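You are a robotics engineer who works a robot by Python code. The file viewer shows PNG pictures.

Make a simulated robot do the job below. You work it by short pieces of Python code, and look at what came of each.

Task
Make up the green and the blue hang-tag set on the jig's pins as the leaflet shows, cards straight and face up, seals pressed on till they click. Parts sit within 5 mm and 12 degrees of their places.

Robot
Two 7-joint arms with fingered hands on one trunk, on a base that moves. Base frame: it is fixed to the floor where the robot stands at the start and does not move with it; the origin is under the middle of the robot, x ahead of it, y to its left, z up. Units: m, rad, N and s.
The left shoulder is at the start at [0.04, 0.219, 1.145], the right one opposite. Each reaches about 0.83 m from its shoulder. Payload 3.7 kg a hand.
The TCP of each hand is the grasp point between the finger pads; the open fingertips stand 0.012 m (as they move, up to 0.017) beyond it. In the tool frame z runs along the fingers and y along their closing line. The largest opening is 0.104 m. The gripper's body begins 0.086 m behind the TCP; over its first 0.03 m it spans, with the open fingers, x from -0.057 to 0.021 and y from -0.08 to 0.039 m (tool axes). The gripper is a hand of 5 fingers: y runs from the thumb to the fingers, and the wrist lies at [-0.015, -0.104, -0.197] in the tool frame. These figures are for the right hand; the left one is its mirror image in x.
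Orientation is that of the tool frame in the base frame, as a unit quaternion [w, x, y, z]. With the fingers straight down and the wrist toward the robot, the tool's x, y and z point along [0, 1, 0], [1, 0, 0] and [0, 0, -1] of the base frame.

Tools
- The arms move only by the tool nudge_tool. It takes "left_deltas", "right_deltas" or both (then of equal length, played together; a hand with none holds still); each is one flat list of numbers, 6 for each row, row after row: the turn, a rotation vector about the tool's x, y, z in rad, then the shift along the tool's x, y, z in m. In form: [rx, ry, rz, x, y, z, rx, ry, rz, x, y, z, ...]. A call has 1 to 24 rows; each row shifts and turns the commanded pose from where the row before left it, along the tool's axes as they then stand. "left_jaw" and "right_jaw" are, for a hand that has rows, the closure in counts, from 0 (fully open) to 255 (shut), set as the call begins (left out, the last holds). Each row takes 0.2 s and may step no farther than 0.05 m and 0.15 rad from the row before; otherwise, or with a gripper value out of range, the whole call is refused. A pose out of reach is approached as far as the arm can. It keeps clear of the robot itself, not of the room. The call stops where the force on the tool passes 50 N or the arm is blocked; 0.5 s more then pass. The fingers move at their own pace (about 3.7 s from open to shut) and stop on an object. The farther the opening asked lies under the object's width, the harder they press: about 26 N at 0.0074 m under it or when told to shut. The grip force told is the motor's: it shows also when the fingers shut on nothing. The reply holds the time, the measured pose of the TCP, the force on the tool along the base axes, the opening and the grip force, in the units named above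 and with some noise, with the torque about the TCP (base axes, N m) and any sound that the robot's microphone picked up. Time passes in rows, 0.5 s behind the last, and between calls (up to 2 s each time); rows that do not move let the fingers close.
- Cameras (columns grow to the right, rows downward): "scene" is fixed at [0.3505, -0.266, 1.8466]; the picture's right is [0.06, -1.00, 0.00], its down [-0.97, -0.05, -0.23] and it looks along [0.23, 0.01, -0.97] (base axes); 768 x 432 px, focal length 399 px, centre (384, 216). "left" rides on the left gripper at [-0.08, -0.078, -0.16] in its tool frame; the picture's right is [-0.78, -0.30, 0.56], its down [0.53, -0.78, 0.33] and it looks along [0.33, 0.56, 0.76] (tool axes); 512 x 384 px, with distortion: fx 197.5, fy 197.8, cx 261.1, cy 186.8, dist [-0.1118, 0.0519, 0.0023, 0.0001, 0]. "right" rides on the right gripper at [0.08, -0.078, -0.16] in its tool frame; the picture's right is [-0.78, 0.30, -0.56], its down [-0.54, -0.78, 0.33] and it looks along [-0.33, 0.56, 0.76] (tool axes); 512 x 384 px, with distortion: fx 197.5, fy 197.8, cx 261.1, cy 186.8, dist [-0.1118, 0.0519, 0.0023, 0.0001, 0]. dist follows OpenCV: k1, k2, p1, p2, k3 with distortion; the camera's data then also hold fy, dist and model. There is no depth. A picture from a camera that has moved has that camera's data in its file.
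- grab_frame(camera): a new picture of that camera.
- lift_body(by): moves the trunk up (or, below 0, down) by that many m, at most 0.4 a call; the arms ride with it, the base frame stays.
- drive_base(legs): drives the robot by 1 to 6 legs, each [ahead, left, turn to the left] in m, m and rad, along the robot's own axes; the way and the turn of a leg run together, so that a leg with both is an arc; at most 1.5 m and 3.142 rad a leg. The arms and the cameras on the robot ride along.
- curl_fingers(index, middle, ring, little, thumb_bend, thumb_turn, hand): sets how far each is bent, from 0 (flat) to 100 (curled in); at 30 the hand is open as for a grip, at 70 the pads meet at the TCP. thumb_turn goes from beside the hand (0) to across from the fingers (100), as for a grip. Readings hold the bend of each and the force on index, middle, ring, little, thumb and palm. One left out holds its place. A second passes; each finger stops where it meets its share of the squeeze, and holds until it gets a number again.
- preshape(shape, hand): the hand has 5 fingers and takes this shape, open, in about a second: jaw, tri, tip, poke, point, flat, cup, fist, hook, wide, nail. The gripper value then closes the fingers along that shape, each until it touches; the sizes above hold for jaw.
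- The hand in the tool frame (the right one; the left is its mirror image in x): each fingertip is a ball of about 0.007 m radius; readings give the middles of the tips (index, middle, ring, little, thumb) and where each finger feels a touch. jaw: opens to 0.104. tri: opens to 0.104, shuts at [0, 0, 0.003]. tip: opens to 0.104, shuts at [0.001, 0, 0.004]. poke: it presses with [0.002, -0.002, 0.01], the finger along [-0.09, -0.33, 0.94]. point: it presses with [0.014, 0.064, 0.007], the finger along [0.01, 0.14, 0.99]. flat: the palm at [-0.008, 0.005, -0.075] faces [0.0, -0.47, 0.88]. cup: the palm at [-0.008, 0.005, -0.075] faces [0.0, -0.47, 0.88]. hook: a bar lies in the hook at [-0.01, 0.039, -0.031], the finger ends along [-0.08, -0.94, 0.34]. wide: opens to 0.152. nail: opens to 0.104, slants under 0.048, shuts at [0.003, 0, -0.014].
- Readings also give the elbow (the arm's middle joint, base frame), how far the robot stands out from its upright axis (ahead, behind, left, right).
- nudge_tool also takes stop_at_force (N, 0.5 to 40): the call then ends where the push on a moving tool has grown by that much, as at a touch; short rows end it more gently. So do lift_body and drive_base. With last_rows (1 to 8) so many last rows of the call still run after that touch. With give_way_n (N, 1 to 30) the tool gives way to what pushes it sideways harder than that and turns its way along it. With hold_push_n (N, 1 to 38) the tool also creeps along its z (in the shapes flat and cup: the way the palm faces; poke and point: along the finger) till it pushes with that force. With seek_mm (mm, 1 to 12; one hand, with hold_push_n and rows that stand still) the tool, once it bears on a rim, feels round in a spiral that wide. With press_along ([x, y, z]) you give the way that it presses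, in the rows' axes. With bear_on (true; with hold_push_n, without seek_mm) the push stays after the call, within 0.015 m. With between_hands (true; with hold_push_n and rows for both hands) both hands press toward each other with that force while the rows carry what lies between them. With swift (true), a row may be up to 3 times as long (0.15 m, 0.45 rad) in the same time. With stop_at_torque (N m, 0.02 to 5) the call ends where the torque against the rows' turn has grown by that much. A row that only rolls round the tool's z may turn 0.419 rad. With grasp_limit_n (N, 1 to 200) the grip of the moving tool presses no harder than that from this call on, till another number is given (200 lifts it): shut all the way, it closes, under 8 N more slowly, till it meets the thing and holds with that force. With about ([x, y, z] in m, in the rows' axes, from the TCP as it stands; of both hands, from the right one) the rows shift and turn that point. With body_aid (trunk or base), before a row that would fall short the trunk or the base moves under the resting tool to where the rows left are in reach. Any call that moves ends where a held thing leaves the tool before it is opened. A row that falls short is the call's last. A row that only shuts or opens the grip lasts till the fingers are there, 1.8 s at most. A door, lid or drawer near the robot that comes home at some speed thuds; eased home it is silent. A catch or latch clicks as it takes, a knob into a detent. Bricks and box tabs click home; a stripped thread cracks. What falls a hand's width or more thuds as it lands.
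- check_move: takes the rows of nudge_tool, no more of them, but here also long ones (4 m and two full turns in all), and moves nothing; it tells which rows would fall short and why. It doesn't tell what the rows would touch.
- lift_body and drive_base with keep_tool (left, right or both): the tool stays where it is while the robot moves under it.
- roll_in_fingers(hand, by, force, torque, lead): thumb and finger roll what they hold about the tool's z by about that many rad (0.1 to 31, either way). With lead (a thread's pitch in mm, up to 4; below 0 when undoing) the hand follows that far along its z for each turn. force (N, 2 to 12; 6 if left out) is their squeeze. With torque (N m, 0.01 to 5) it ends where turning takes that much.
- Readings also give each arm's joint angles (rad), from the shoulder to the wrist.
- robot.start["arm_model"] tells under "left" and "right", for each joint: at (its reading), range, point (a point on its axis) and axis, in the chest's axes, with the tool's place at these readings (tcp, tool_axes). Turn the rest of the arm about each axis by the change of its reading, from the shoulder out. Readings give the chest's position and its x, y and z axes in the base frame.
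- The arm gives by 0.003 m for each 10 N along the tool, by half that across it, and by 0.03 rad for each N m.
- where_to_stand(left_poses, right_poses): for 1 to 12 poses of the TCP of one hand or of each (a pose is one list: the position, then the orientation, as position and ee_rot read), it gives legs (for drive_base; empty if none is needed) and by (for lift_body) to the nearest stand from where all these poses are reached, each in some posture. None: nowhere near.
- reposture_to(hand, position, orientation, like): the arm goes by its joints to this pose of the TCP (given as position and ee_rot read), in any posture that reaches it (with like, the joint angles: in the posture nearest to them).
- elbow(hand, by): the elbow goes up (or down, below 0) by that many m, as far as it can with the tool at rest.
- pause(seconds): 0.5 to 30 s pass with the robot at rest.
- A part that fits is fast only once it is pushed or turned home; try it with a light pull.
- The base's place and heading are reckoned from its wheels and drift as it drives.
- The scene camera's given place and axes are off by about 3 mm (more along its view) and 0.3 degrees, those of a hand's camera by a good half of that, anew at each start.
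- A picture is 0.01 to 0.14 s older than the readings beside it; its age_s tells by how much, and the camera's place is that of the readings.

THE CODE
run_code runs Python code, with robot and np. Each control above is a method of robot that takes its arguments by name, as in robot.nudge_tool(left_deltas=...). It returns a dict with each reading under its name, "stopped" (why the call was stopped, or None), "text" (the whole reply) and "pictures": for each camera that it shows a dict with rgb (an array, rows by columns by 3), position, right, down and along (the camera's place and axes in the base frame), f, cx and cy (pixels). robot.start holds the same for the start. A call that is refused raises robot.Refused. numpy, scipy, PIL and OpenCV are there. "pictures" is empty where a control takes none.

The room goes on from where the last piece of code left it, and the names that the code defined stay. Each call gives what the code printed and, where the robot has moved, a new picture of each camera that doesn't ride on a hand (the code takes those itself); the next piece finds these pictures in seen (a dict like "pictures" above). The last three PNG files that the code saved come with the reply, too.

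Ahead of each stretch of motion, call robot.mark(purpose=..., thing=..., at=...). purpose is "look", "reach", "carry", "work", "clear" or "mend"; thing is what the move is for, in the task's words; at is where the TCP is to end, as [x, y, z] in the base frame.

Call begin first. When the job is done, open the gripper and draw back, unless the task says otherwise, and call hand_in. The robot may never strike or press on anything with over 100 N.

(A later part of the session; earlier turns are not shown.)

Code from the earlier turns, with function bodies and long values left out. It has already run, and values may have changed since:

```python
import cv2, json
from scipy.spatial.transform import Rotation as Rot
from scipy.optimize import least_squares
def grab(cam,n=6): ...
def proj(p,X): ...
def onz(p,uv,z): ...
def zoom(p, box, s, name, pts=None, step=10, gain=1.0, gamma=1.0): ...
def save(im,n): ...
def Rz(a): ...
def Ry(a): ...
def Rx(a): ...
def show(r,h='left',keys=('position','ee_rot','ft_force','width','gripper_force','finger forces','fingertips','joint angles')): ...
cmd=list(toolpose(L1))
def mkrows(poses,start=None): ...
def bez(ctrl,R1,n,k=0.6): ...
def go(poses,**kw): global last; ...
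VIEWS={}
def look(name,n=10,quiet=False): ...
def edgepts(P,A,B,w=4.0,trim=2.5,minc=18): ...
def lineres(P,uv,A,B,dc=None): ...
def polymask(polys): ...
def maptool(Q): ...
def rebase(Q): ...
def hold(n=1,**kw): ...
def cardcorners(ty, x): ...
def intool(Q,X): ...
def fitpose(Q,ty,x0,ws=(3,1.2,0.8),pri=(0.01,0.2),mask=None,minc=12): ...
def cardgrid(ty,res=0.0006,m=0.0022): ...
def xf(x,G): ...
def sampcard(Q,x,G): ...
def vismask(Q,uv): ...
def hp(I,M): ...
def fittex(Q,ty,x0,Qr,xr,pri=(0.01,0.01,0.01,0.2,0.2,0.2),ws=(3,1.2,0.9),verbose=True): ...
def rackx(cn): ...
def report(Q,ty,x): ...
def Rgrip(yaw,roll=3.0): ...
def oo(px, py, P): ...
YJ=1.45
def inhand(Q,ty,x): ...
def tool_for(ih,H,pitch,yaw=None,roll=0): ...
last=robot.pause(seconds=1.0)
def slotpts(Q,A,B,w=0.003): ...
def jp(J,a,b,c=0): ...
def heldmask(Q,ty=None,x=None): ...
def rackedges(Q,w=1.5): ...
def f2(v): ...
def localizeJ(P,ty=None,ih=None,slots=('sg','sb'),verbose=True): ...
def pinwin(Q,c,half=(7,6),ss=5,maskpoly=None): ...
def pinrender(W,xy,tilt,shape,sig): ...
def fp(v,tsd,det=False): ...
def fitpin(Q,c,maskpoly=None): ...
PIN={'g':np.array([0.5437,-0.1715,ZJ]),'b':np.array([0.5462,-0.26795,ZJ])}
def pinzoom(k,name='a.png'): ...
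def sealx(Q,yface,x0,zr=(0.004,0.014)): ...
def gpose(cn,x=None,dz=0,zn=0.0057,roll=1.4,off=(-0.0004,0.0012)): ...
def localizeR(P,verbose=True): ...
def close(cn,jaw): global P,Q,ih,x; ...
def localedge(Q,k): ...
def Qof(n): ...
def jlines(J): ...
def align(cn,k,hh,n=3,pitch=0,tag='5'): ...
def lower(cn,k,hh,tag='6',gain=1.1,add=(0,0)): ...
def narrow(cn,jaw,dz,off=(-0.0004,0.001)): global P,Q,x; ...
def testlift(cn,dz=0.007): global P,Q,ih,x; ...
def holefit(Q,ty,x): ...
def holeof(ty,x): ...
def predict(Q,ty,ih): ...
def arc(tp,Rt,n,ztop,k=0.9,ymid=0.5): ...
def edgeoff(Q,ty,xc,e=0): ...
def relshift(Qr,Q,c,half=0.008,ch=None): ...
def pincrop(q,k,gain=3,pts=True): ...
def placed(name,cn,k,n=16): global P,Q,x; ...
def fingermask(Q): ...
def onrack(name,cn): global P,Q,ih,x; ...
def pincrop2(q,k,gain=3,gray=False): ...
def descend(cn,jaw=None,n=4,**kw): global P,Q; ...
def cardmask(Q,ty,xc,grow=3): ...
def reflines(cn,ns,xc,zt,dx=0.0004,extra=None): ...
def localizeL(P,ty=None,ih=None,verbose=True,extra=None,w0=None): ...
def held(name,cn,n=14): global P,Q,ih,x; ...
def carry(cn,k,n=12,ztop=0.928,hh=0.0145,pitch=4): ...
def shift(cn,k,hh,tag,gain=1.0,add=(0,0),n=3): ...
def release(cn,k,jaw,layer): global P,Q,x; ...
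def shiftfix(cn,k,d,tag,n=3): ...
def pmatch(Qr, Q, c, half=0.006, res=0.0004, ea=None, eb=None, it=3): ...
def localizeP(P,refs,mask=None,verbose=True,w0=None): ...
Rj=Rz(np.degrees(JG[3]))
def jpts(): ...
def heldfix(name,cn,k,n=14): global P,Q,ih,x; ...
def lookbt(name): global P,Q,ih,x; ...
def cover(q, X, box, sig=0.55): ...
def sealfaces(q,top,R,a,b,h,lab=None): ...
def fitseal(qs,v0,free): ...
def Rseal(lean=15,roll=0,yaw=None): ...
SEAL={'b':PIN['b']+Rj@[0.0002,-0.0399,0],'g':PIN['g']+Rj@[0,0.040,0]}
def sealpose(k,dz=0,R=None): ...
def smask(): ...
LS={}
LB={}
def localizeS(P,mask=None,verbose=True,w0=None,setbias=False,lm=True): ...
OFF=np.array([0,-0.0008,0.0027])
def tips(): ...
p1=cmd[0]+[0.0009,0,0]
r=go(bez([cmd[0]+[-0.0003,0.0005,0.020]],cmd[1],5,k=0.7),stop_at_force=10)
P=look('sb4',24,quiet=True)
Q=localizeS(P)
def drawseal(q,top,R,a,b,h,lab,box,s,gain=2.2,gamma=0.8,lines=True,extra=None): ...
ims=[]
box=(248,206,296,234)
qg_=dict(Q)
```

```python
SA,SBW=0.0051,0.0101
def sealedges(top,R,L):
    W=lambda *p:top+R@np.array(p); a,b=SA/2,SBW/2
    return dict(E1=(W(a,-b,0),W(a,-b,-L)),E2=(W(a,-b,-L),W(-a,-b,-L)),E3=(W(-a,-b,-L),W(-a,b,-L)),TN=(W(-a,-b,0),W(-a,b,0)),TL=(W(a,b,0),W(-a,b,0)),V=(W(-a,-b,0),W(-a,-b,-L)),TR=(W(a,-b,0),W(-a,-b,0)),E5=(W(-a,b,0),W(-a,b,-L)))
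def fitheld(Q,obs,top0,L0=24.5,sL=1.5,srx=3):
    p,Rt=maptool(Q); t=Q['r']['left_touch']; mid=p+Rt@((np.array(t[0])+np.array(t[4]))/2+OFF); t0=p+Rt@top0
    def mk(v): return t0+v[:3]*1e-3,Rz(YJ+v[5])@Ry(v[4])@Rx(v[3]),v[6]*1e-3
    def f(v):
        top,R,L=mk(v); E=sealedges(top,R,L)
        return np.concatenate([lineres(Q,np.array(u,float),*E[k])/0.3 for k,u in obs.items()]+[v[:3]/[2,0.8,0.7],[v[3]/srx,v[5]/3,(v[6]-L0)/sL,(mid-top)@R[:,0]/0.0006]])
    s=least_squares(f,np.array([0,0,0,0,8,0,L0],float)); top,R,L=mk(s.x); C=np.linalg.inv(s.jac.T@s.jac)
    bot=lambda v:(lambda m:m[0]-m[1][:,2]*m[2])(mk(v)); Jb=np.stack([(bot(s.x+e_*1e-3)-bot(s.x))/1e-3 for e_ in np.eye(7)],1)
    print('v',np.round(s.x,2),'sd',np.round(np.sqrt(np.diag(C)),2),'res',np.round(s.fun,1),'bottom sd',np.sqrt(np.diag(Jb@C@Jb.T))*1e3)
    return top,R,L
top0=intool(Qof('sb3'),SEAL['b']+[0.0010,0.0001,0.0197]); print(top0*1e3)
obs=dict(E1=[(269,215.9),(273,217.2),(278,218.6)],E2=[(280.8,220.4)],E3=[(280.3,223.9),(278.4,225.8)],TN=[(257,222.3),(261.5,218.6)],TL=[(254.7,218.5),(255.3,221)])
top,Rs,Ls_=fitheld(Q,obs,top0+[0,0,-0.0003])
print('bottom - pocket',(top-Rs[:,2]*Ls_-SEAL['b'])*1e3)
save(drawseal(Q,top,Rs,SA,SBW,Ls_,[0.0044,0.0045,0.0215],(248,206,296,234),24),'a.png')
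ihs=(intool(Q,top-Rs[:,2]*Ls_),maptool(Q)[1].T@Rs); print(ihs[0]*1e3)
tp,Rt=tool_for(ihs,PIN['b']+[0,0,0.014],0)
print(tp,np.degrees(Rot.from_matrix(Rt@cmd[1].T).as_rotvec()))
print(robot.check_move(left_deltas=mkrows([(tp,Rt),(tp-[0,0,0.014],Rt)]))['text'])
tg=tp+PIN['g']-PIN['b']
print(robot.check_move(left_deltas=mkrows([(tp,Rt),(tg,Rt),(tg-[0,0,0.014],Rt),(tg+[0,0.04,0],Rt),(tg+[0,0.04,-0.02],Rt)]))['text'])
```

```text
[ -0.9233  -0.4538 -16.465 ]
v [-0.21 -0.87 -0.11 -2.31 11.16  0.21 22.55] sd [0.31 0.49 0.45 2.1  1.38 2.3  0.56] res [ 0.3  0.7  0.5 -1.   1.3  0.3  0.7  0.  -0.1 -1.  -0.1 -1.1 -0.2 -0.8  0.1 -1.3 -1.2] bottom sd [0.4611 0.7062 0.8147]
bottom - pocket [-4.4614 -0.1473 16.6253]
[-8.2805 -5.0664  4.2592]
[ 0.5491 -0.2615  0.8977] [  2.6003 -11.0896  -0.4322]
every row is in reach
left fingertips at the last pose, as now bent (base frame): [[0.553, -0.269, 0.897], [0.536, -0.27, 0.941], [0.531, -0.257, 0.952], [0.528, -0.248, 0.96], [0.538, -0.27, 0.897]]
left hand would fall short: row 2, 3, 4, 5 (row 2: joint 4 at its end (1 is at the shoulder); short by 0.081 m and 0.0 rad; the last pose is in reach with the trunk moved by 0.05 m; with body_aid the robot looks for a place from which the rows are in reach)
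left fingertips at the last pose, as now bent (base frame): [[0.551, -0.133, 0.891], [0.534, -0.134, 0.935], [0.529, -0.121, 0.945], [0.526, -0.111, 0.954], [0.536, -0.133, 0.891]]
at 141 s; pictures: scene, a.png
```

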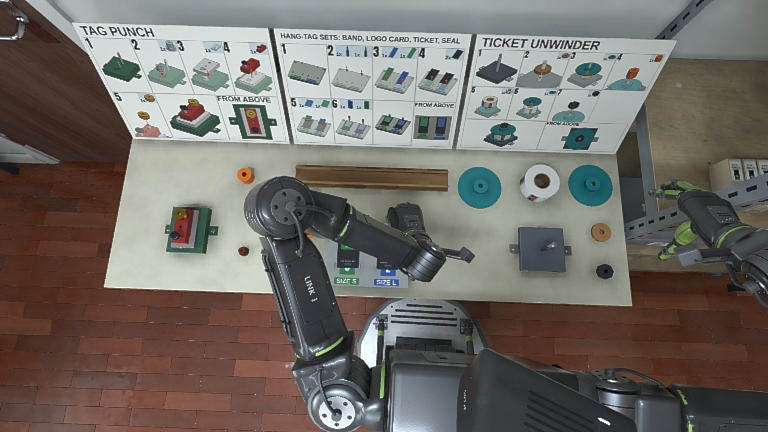

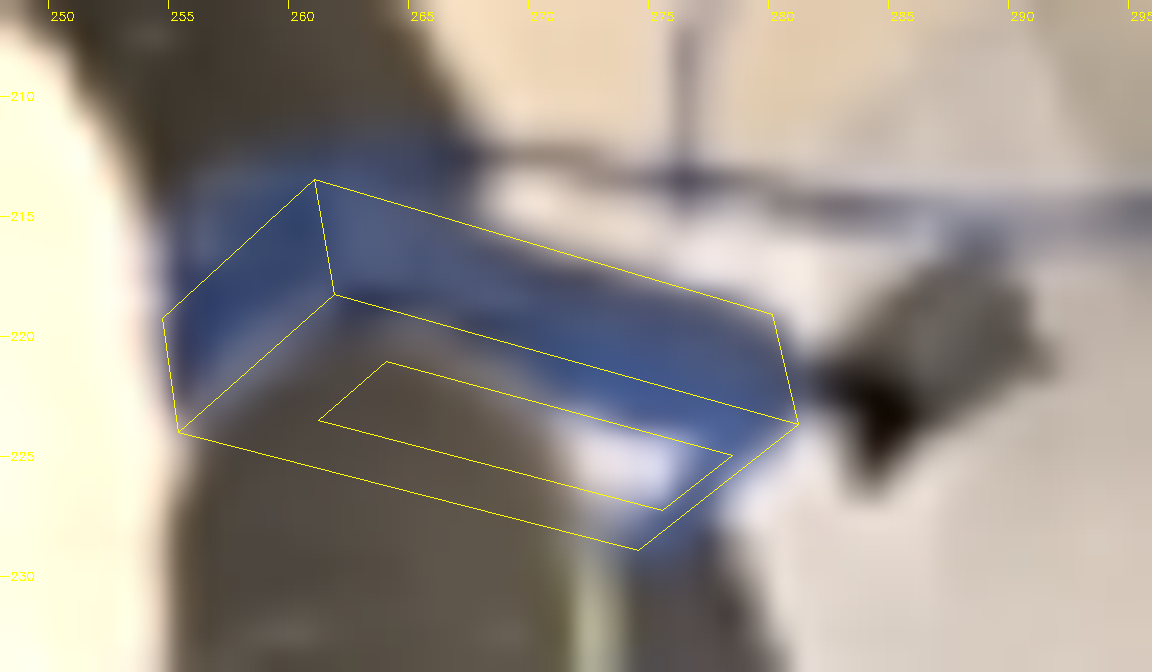

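```python
top,Rs,Ls_=fitheld(Q,obs,top0+[0,0,-0.0003],L0=22.5,sL=1.0,srx=2)
ihs=(intool(Q,top-Rs[:,2]*Ls_),maptool(Q)[1].T@Rs); print(ihs[0]*1e3); QH=Q
def sealpath(B1,n,rise,tail):
    B0=cmd[0]+cmd[1]@ihs[0]; _,R1=tool_for(ihs,B1,0); p0=cmd[0].copy(); cmd[0]=B0
    Bt=B1+[0,0,tail]; zt=max(B0[2],Bt[2])+rise
    ps=bez([[B0[0],B0[1],zt],[Bt[0],Bt[1],zt],Bt],R1,n,k=0.7)+[(B1+[0,0,tail*0.4],R1),(B1,R1)]; cmd[0]=p0
    return [(b-R@ihs[0],R) for b,R in ps]
def lookseal(name,k):
    global P,Q
    P=look(name,24,quiet=True); Q=localizeS(P,mask=lambda q:polymask([[(262,208),(286,212),(286,232),(270,236)]])); rebase(Q)
    Rs=cmd[1]@ihs[1]; B=cmd[0]+cmd[1]@ihs[0]; print('bottom - pin mm',(B-PIN[k])*1e3,'seal rot deg',np.round(np.degrees(Rot.from_matrix(Rs).as_rotvec()),1))
    box=(248,204,300,236); ex_=proj(Q,[PIN[k]+[0,0,z] for z in(0.0023,0.004,0.010)])
    save(np.vstack([drawseal(Q,B+Rs[:,2]*Ls_,Rs,SA,SBW,Ls_,None,box,21,lines=False),drawseal(Q,B+Rs[:,2]*Ls_,Rs,SA,SBW,Ls_,None,box,21,extra=ex_)]),'a.png')
    return (B-PIN[k])*1e3
poses=sealpath(PIN['b']+[0,0,0.0150],7,0.003,0.004)
c=robot.check_move(left_deltas=mkrows(poses))['text']; assert c.startswith('every'),c
r=go(poses); show(r,keys=('width','finger forces','fingertips','ft_force','joint angles'))
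e=lookseal('sb5','b')
```

```text
v [-0.21 -0.97 -0.11 -1.84 11.3   0.61 22.46] sd [0.31 0.47 0.45 1.62 1.29 2.25 0.49] res [ 0.4  0.7  0.4 -1.3  1.2  0.2  0.8  0.  -0.  -0.8 -0.1 -1.2 -0.2 -0.9  0.2 -0.  -1.2] bottom sd [0.4241 0.6017 0.7274]
[-8.2084 -5.1019  4.1823]
t 142.6 stopped: None
   width 0.0021
   finger forces [11.8, 0.0, 0.0, 0.0, 11.8, 0.0]
   fingertips [[-0.0033, 0.0069, -0.014], [0.0085, -0.003, -0.0591], [0.0249, -0.0051, -0.0652], [0.0374, -0.0061, -0.0702], [-0.0019, -0.0096, -0.0166]]
   ft_force [0.3, -0.1, -1.0]
   joint angles [1.979, 0.426, -2.334, 2.494, -2.414, 1.616, -0.991]
   left_touch [[-0.0026, 0.0012, -0.0116], None, None, None, [-0.0009, -0.0043, -0.012]]
w [-1.57 -0.37  0.56 -0.52 -2.99 -2.6 ] sd [0.09 0.1  0.19 0.75 0.45 0.38] lm 33 0.12 [('l1.2', 31, 0.05), ('l1.3', 69, -0.06), ('l1.1b', 67, 0.01), ('l2.2', 61, 0.05), ('l2.3', 77, -0.06), ('l2.1a', 52, 0.01), ('l2.1b', 80, 0.04), ('gt.1', 10, -1.33), ('gt.2', 20, -0.15), ('gt.3', 27, -0.09), ('bt.1', 68, -0.19), ('bt.2', 37, -0.14), ('bt.3', 17, 0.03), ('jfar_b', 23, -0.24), ('jright', 164, 0.11)]
map-cmd mm [-0.11  0.05  0.48] mrad [-1.4 -0.3  2.1]
bottom - pin mm [-0.0963  0.0319 15.4882] seal rot deg [-0.1 -0.   1.6]
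at 143 s; pictures: scene, a.png
```

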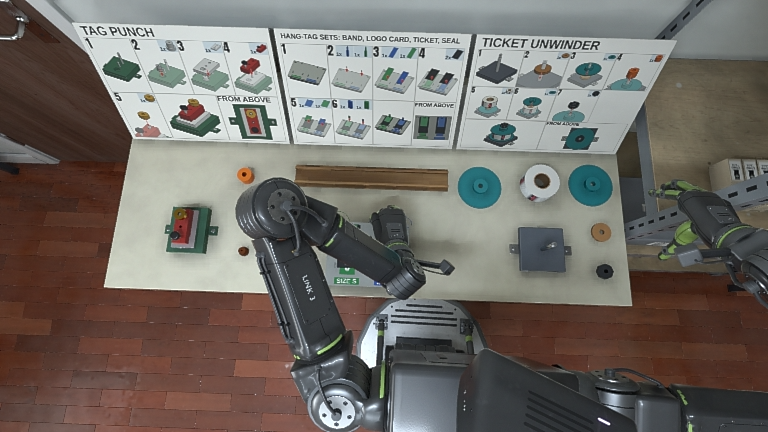

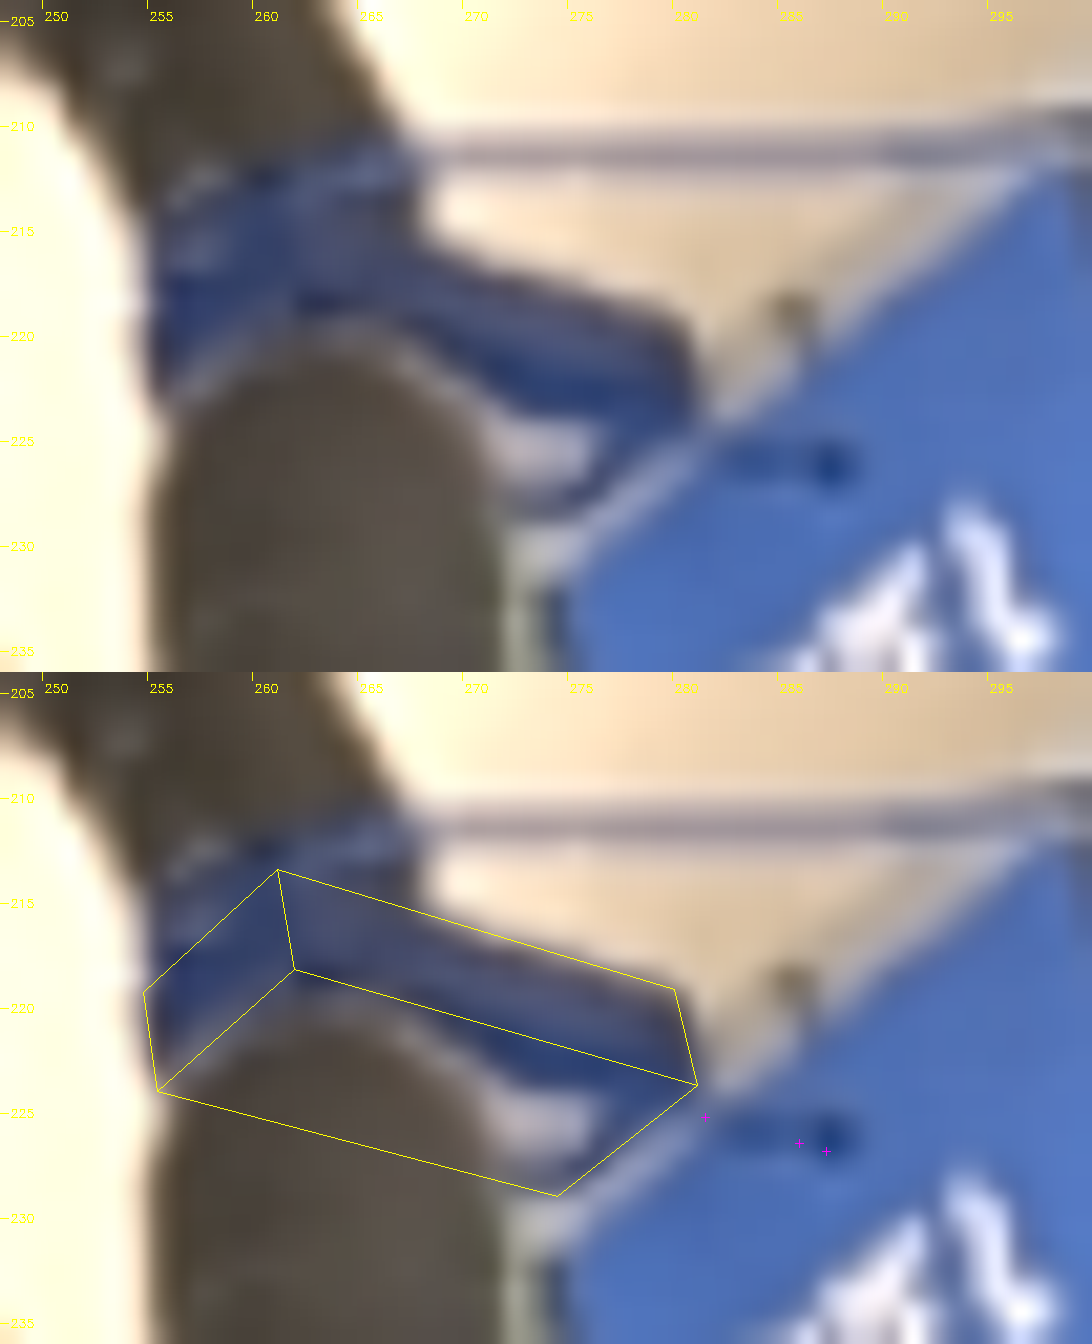

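```python
robot.mark(purpose='work',thing='blue seal',at=[float(v) for v in cmd[0]-[0,0,0.012]])
p0=cmd[0].copy()
r=go([(p0+[0.0003,0.0,-z*1e-3],cmd[1]) for z in (2.5,4.5,5.8,7,8.2,9.4)],stop_at_force=3); show(r,keys=('position','width','finger forces','fingertips','ft_force','joint angles'))
e=lookseal('sb6','b')
```

```text
STOPPED stopped in row 3 (left hand): the force on the tool changed by as much as was asked; the commanded pose now lies on the row's line, as far along as the tool got
t 143.6 stopped: stopped in row 3 (left hand): the force on the tool changed by as much as was asked; the commanded pose now lies on the row's line, as far along as the tool got
   position [0.5487, -0.2616, 0.8977]
   width 0.0021
   finger forces [11.9, 0.1, 0.0, 0.0, 12.0, 0.0]
   fingertips [[-0.0033, 0.0069, -0.014], [0.0085, -0.003, -0.0591], [0.0249, -0.0051, -0.0652], [0.0374, -0.0061, -0.0702], [-0.0019, -0.0096, -0.0166]]
   ft_force [0.0, 0.3, -0.2]
   joint angles [1.976, 0.424, -2.335, 2.494, -2.416, 1.618, -0.99]
   left_touch [[-0.0003, 0.0016, -0.0105], None, None, None, [-0.0012, -0.0048, -0.0108]]
w [-0.43 -1.35 -0.41 -1.55  0.22  0.39] sd [0.09 0.1  0.19 0.74 0.44 0.38] lm 33 0.13 [('l1.2', 30, 0.03), ('l1.3', 68, -0.1), ('l1.1b', 69, 0.11), ('l2.2', 61, 0.05), ('l2.3', 77, -0.13), ('l2.1a', 52, 0.03), ('l2.1b', 80, 0.01), ('gt.1', 11, -1.25), ('gt.2', 19, -0.05), ('gt.3', 22, 0.02), ('bt.1', 68, -0.19), ('bt.2', 36, 0.0), ('bt.3', 16, -0.01), ('jfar_b', 21, 0.1), ('jright', 162, 0.04)]
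map-cmd mm [-0.63 -0.61  7.84] mrad [-1.7  1.8  0.5]
bottom - pin mm [-0.4314 -0.5934 13.9485] seal rot deg [-0.2  0.1  1.6]
at 144 s; pictures: scene, a.png
```

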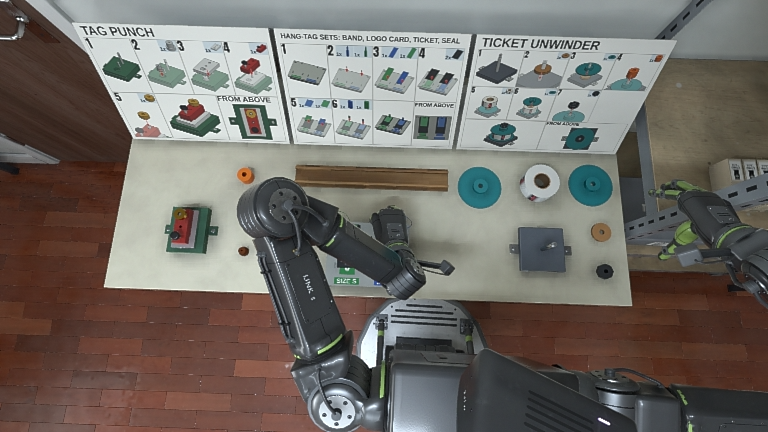

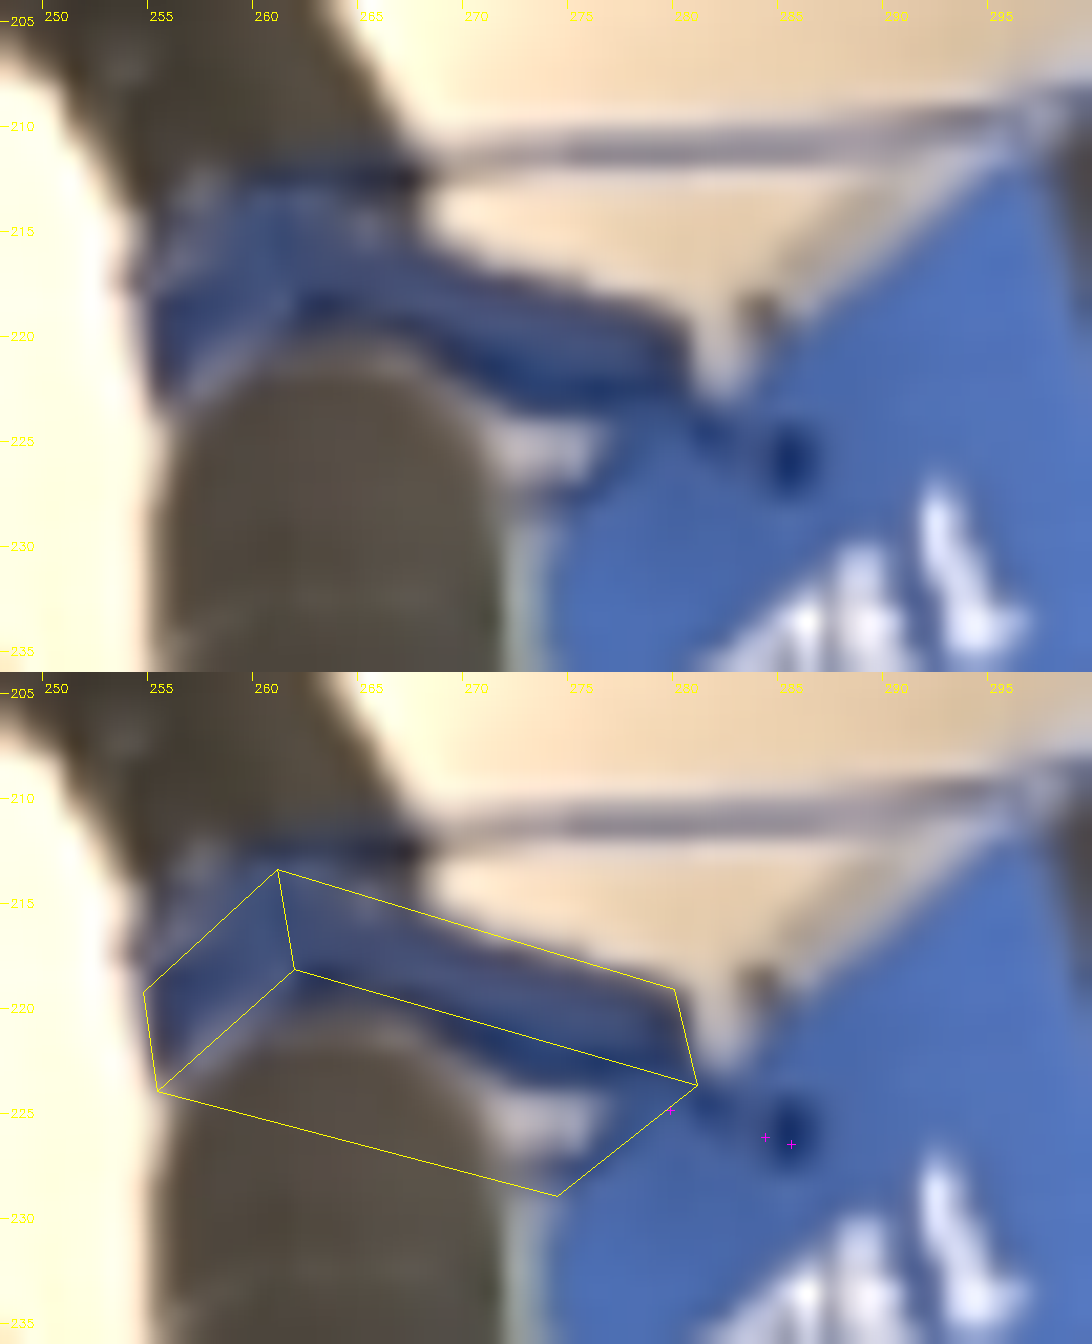

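```python
print(last['text'][:300])
ims=[]
for n,k in (('bt4','g'),('bt5','g'),('bt6b','g'),('bt7','g'),('bt10','g'),('l17','g'),('l2e','b'),('sb6','g'),('sb5','g'),('sb4','g')):
    q=Qof(n); c=PIN[k]; u=proj(q,c+[0,0,0.006])[0].astype(int)
    ims.append(zoom(q,(u[0]-8,u[1]-8,u[0]+9,u[1]+9),18,None,pts=proj(q,[c+[0,0,z*1e-3] for z in(2,6,10,14)]),gain=2.5 if n[0]=='l' else 1.2,step=5))
save(np.vstack([np.hstack(ims[:5]),np.hstack(ims[5:])]),'a.png')
# the leaflet's drawings of pin and seal
for n in ('sb1',):
    save(np.hstack([zoom(VIEWS[n],(75,50,115,110),12,None),zoom(VIEWS[n],(140,95,180,155),12,None)]),'b.png')
```

```text
t: 143.6
left_position: [0.5487, -0.2616, 0.8977]
left_ee_rot: [-0.036, 0.676, 0.716, 0.17]
left_ft_force: [0.0, 0.3, -0.2]
left_moment: [0.0, 0.02, 0.0]
left_width: 0.0021
left_gripper_force: 13.9
left_shape: nail
left_bend: [75.0, 100.0, 100.0, 100.0, 100.0, 100.0]
left_finger forces: [11.9, 0.1,
at 144 s; pictures: a.png, b.png
```

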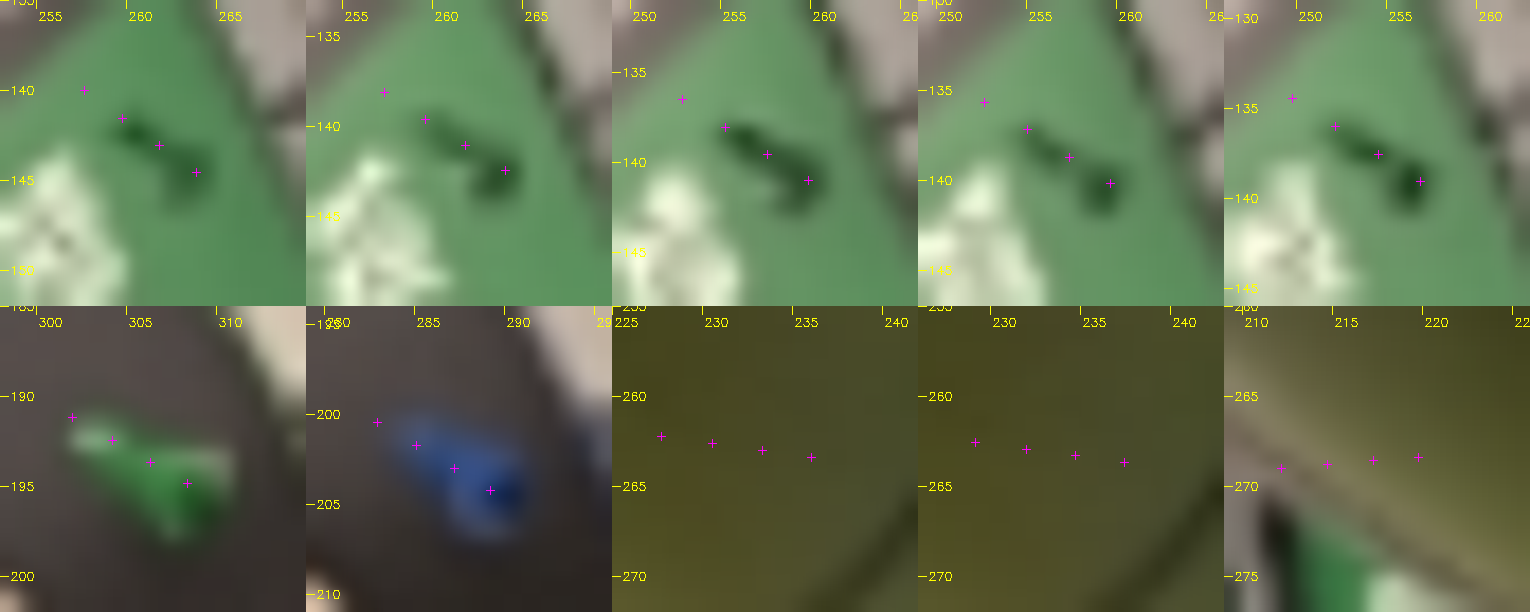

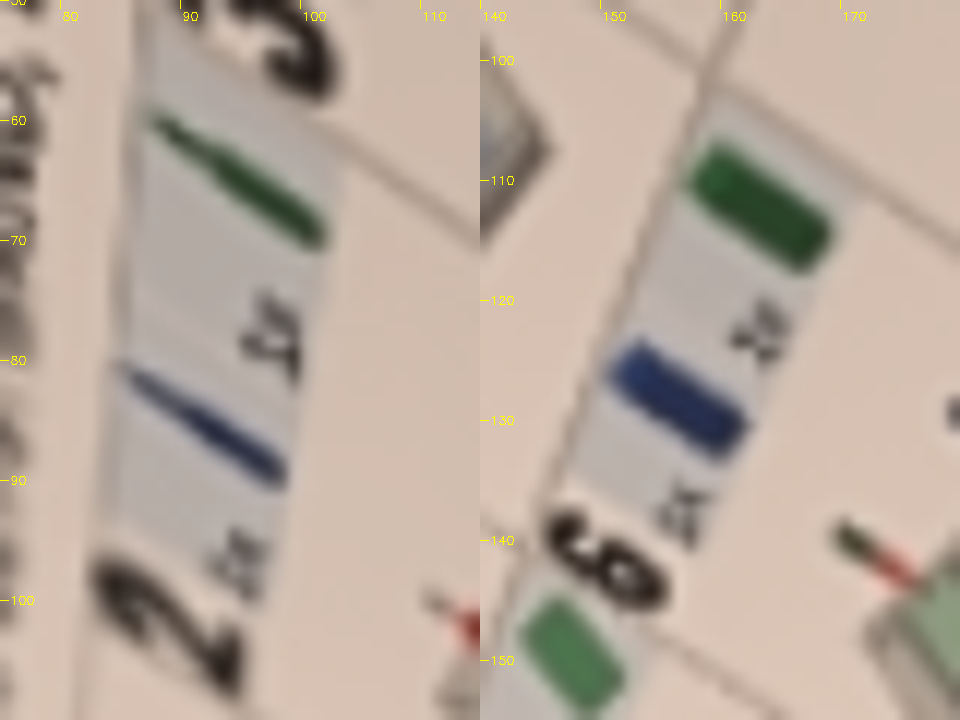

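```python
p0=cmd[0].copy()
r=go([(p0+[0,0,-z*1e-3],cmd[1]) for z in np.arange(0.8,8.1,0.8)],stop_at_force=4); show(r,keys=('position','width','finger forces','fingertips','ft_force','joint angles'))
e=lookseal('sb7','b')
```

```text
STOPPED stopped in row 10 (left hand): the force on the tool changed by as much as was asked; the commanded pose now lies on the row's line, as far along as the tool got
t 146.2 stopped: stopped in row 10 (left hand): the force on the tool changed by as much as was asked; the commanded pose now lies on the row's line, as far along as the tool got
   position [0.5488, -0.2633, 0.891]
   width 0.0024
   finger forces [10.3, 0.1, 0.1, 0.0, 11.3, 0.0]
   fingertips [[-0.0047, 0.006, -0.0143], [0.0085, -0.003, -0.0591], [0.0246, -0.0038, -0.0663], [0.0374, -0.0061, -0.0702], [-0.0032, -0.0102, -0.0156]]
   ft_force [-1.5, 0.8, 0.5]
   joint angles [1.958, 0.421, -2.346, 2.485, -2.435, 1.62, -0.983]
   left_touch [[-0.0014, 0.0011, -0.0114], None, None, None, [-0.0016, -0.0048, -0.0109]]
   heard snap, pop
w [-0.94 -1.35  0.03 -0.64 -0.34  0.21] sd [0.1  0.1  0.2  0.75 0.45 0.39] lm 33 0.16 [('l1.2', 30, -0.51), ('l1.3', 74, 0.05), ('l1.1b', 71, -0.1), ('l2.2', 58, 0.74), ('l2.3', 75, -0.16), ('l2.1a', 52, 0.5), ('l2.1b', 83, 0.14), ('gt.1', 10, -1.42), ('gt.2', 19, -0.66), ('gt.3', 29, -0.01), ('bt.1', 69, 0.16), ('bt.2', 37, 0.4), ('bt.3', 14, -0.16), ('jfar_b', 20, 0.23), ('jright', 167, -0.25)]
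map-cmd mm [ 0.1  -0.06  1.68] mrad [ 1.1  0.  -0.9]
bottom - pin mm [-0.341  -0.6435  7.6248] seal rot deg [-0.1  0.1  1.6]
at 146 s; pictures: scene, a.png
```

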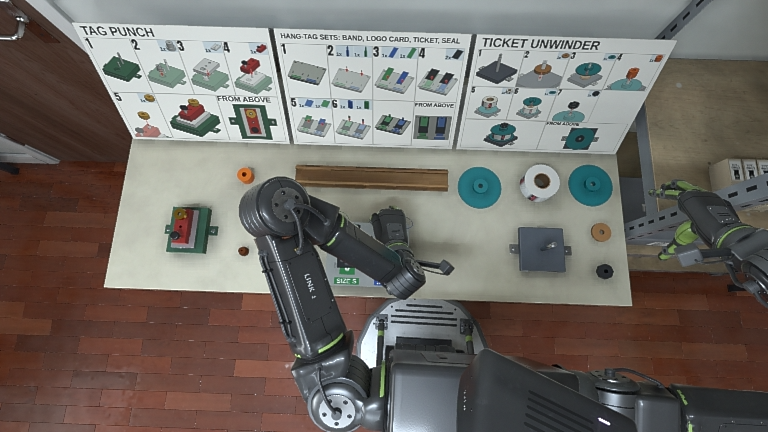

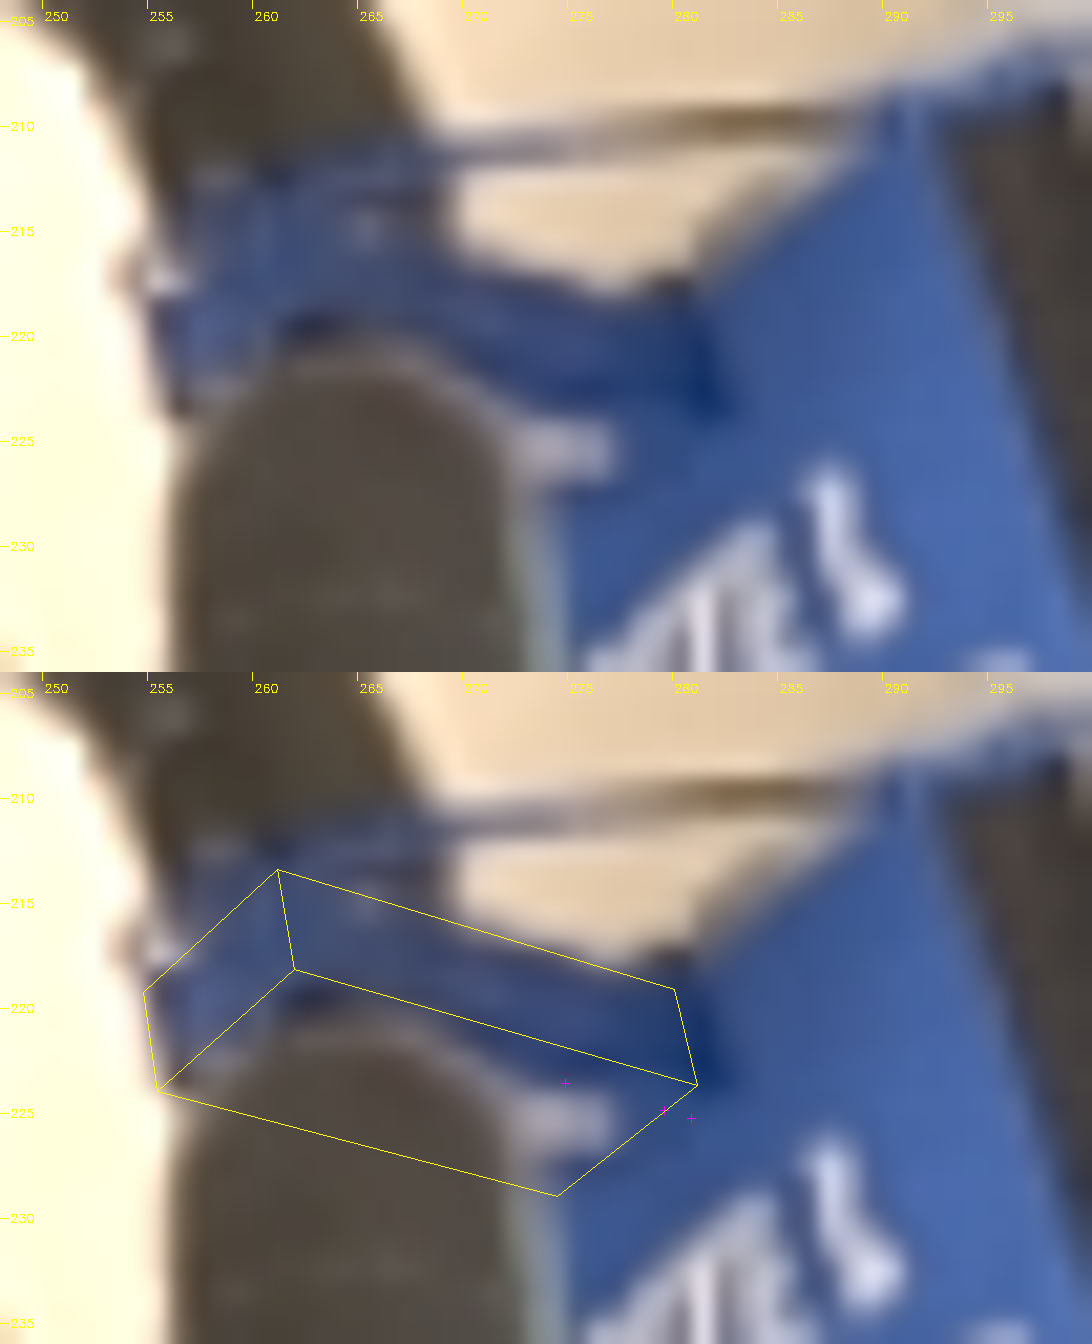

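```python
print(last['text'])
save(np.hstack([zoom(VIEWS[n],(230,170,360,384),5,None,gain=1.5) for n in('sb6','sb7')]),'b.png')
S=grab('scene',10); zoom(S,(340,190,440,290),9,'c.png')
```

```text
t: 146.2
left_position: [0.5488, -0.2633, 0.891]
left_ee_rot: [-0.036, 0.676, 0.716, 0.17]
left_ft_force: [-1.5, 0.8, 0.5]
left_moment: [0.03, 0.01, -0.04]
left_width: 0.0024
left_gripper_force: 13.6
left_shape: nail
left_bend: [76.0, 100.0, 100.0, 100.0, 100.0, 100.0]
left_finger forces: [10.3, 0.1, 0.1, 0.0, 11.3, 0.0]
left_fingertips: [[-0.0047, 0.006, -0.0143], [0.0085, -0.003, -0.0591], [0.0246, -0.0038, -0.0663], [0.0374, -0.0061, -0.0702], [-0.0032, -0.0102, -0.0156]]
left_touch: [[-0.0014, 0.0011, -0.0114], -, -, -, [-0.0016, -0.0048, -0.0109]]
left_joint angles: [1.958, 0.421, -2.346, 2.485, -2.435, 1.62, -0.983]
left_elbow: [0.493, -0.0923, 1.2438]
right_position: [0.5328, -0.7662, 1.1342]
right_ee_rot: [-0.002, 0.706, 0.709, 0.0]
right_ft_force: [-0.1, 0.0, -0.9]
right_moment: [-0.01, 0.02, 0.01]
right_width: 0.1035
right_gripper_force: 0.1
right_shape: jaw
right_bend: [30.0, 30.0, 30.0, 30.0, 30.0, 97.0]
right_finger forces: [0.1, 0.0, 0.0, 0.1, 0.1, 0.0]
right_fingertips: [[0.0059, 0.0577, 0.0031], [-0.0107, 0.0585, 0.0032], [-0.0278, 0.0588, -0.0002], [-0.043, 0.0567, -0.0194], [0.0001, -0.0589, 0.0021]]
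right_joint angles: [0.168, 1.775, 0.468, 2.194, -1.433, 1.452, -2.431]
right_elbow: [0.2193, -0.953, 1.2182]
left joints allow a turn about the tool's z of: [1.222, -4.712]
trunk travel left (down, up): [-0.381, 0.091]
robot x, y, heading: [0.1743, -0.4245, 0.008]
stands out: [0.433, 0.357, 0.408, 0.603]
chest position: [0.1755, -0.4265, 1.1431]
chest axes: [[1.0, 0.0047, -0.0008], [-0.0047, 1.0, 0.0013], [0.0008, -0.0013, 1.0]]
heard: snap, pop
stopped in row 10 (left hand): the force on the tool changed by as much as was asked; the commanded pose now lies on the row's line, as far along as the tool got
at 146 s; pictures: b.png, c.png
```

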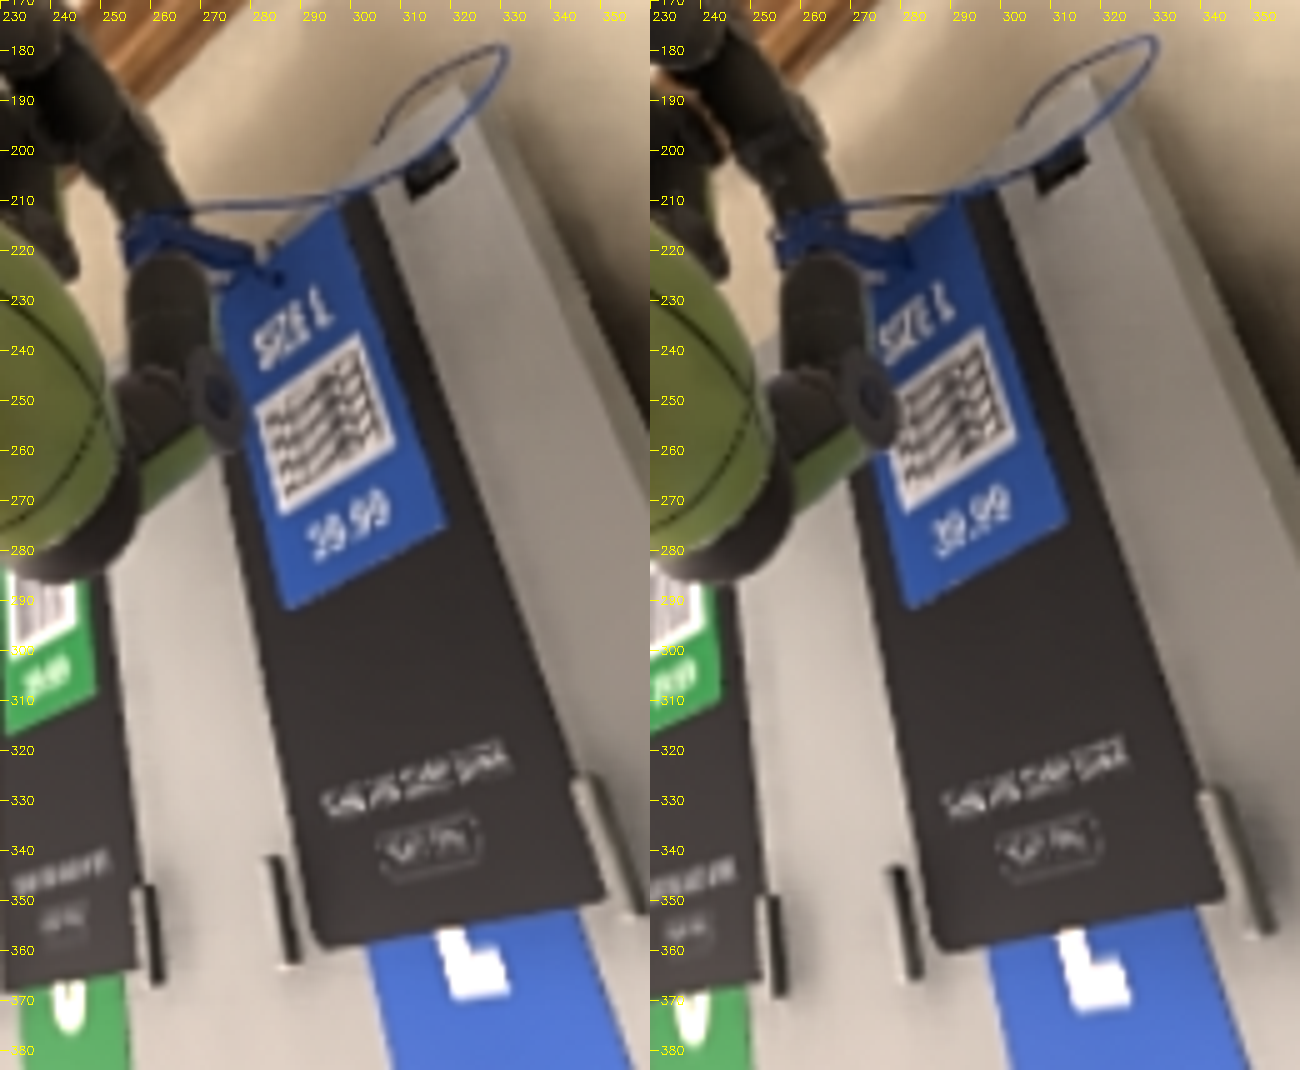

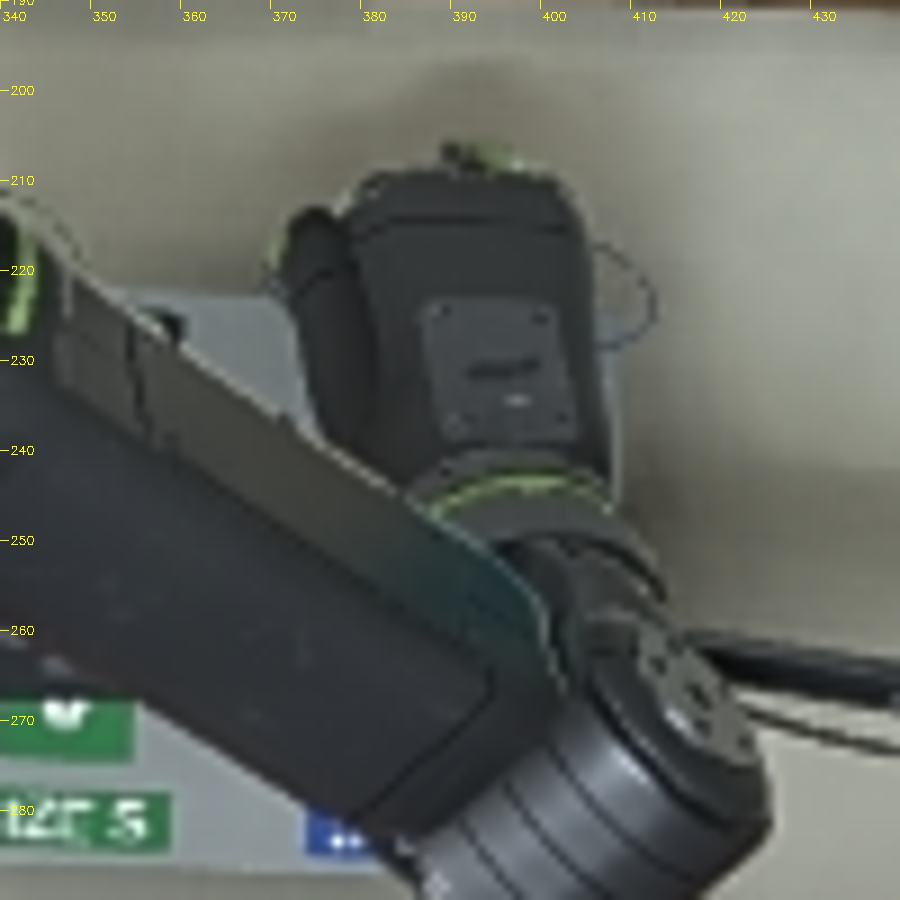

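```python
p0=cmd[0].copy()
r=go([(p0+[-0.0002,0,-z*1e-3],cmd[1]) for z in np.arange(0.8,7.3,0.8)],stop_at_force=10); show(r,keys=('position','width','finger forces','fingertips','ft_force','moment'))
for k in [k for k in LB if k[:2] in('l2','bt')]: LB.pop(k)
LSall=dict(LS); LS={k:v for k,v in LSall.items() if k[:2] not in('l2','bt')}
e=lookseal('sb8','b')
def cardres(Q,keys):
    out={}
    for k in keys:
        A,B=LSall[k]; q=dict(Q); uv=edgepts(q,A,B,w=3.5,minc=12,trim=3.5); d=(B-A)/np.linalg.norm(B-A); n=np.abs(np.cross([0,0,1.],d))
        if len(uv)>5: out[k]=round(float(np.median((onz(Q,uv,A[2])-A)@(np.cross([0,0,1.],d)*np.sign(np.cross([0,0,1.],d)@[1,1,0]))))*1e3,2)
    return out
for n in('sb6','sb7','sb8'):
    q=localizeS(VIEWS[n],verbose=False,mask=lambda q:polymask([[(262,208),(286,212),(286,232),(270,236)]])); p_,R_=maptool(q); print(n,np.round((p_+R_@ihs[0]-PIN['b'])*1e3,2),cardres(q,[k for k in LSall if k[:2] in('l2','bt')]))
```

```text
t 148.1 stopped: None
   position [0.549, -0.2613, 0.8903]
   width 0.0034
   finger forces [14.4, 0.0, 0.0, 0.0, 13.7, 0.0]
   fingertips [[-0.0051, 0.0064, -0.0141], [0.0085, -0.003, -0.0591], [0.0246, -0.0038, -0.0663], [0.0374, -0.0061, -0.0702], [-0.002, -0.0106, -0.016]]
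   ft_force [0.7, 1.6, 8.2]
   moment [-0.05, 0.05, 0.01]
   left_touch [[-0.0022, 0.0021, -0.0111], None, None, None, [-0.002, -0.0042, -0.0095]]
   heard snap
w [-1.76 -1.08  0.18 -0.74  0.54 -0.47] sd [0.12 0.11 0.21 0.79 0.45 0.41] lm 34 0.13 [('l1.2', 30, 0.07), ('l1.3', 75, -0.07), ('l1.1b', 71, 0.01), ('gt.1', 11, -1.22), ('gt.2', 19, -0.09), ('gt.3', 28, -0.11), ('jfar_b', 17, -0.02), ('jright', 170, 0.01)]
map-cmd mm [0.52 0.51 5.27] mrad [-2.3 -4.2  1.1]
bottom - pin mm [ 0.0129 -0.1507  5.6964] seal rot deg [-0.2 -0.2  1.6]
sb6 [-1.25  3.23 12.87] {'l2.2': -0.58, 'l2.3': 3.25, 'l2.1a': 3.43, 'l2.1b': 3.55, 'bt.1': 3.01, 'bt.2': -0.9, 'bt.3': 3.1}
sb7 [ 0.33 -0.16  7.34] {'l2.2': 1.43, 'l2.3': 0.52, 'l2.1a': 0.78, 'l2.1b': -0.07, 'bt.1': 0.24, 'bt.2': 1.1, 'bt.3': 0.4}
sb8 [ 0.01 -0.15  5.7 ] {'l2.2': 0.75, 'l2.3': 0.59, 'l2.1a': 0.71, 'l2.1b': -0.14, 'bt.1': 0.19, 'bt.2': 0.62, 'bt.3': 0.49}
at 148 s; pictures: scene, a.png
```

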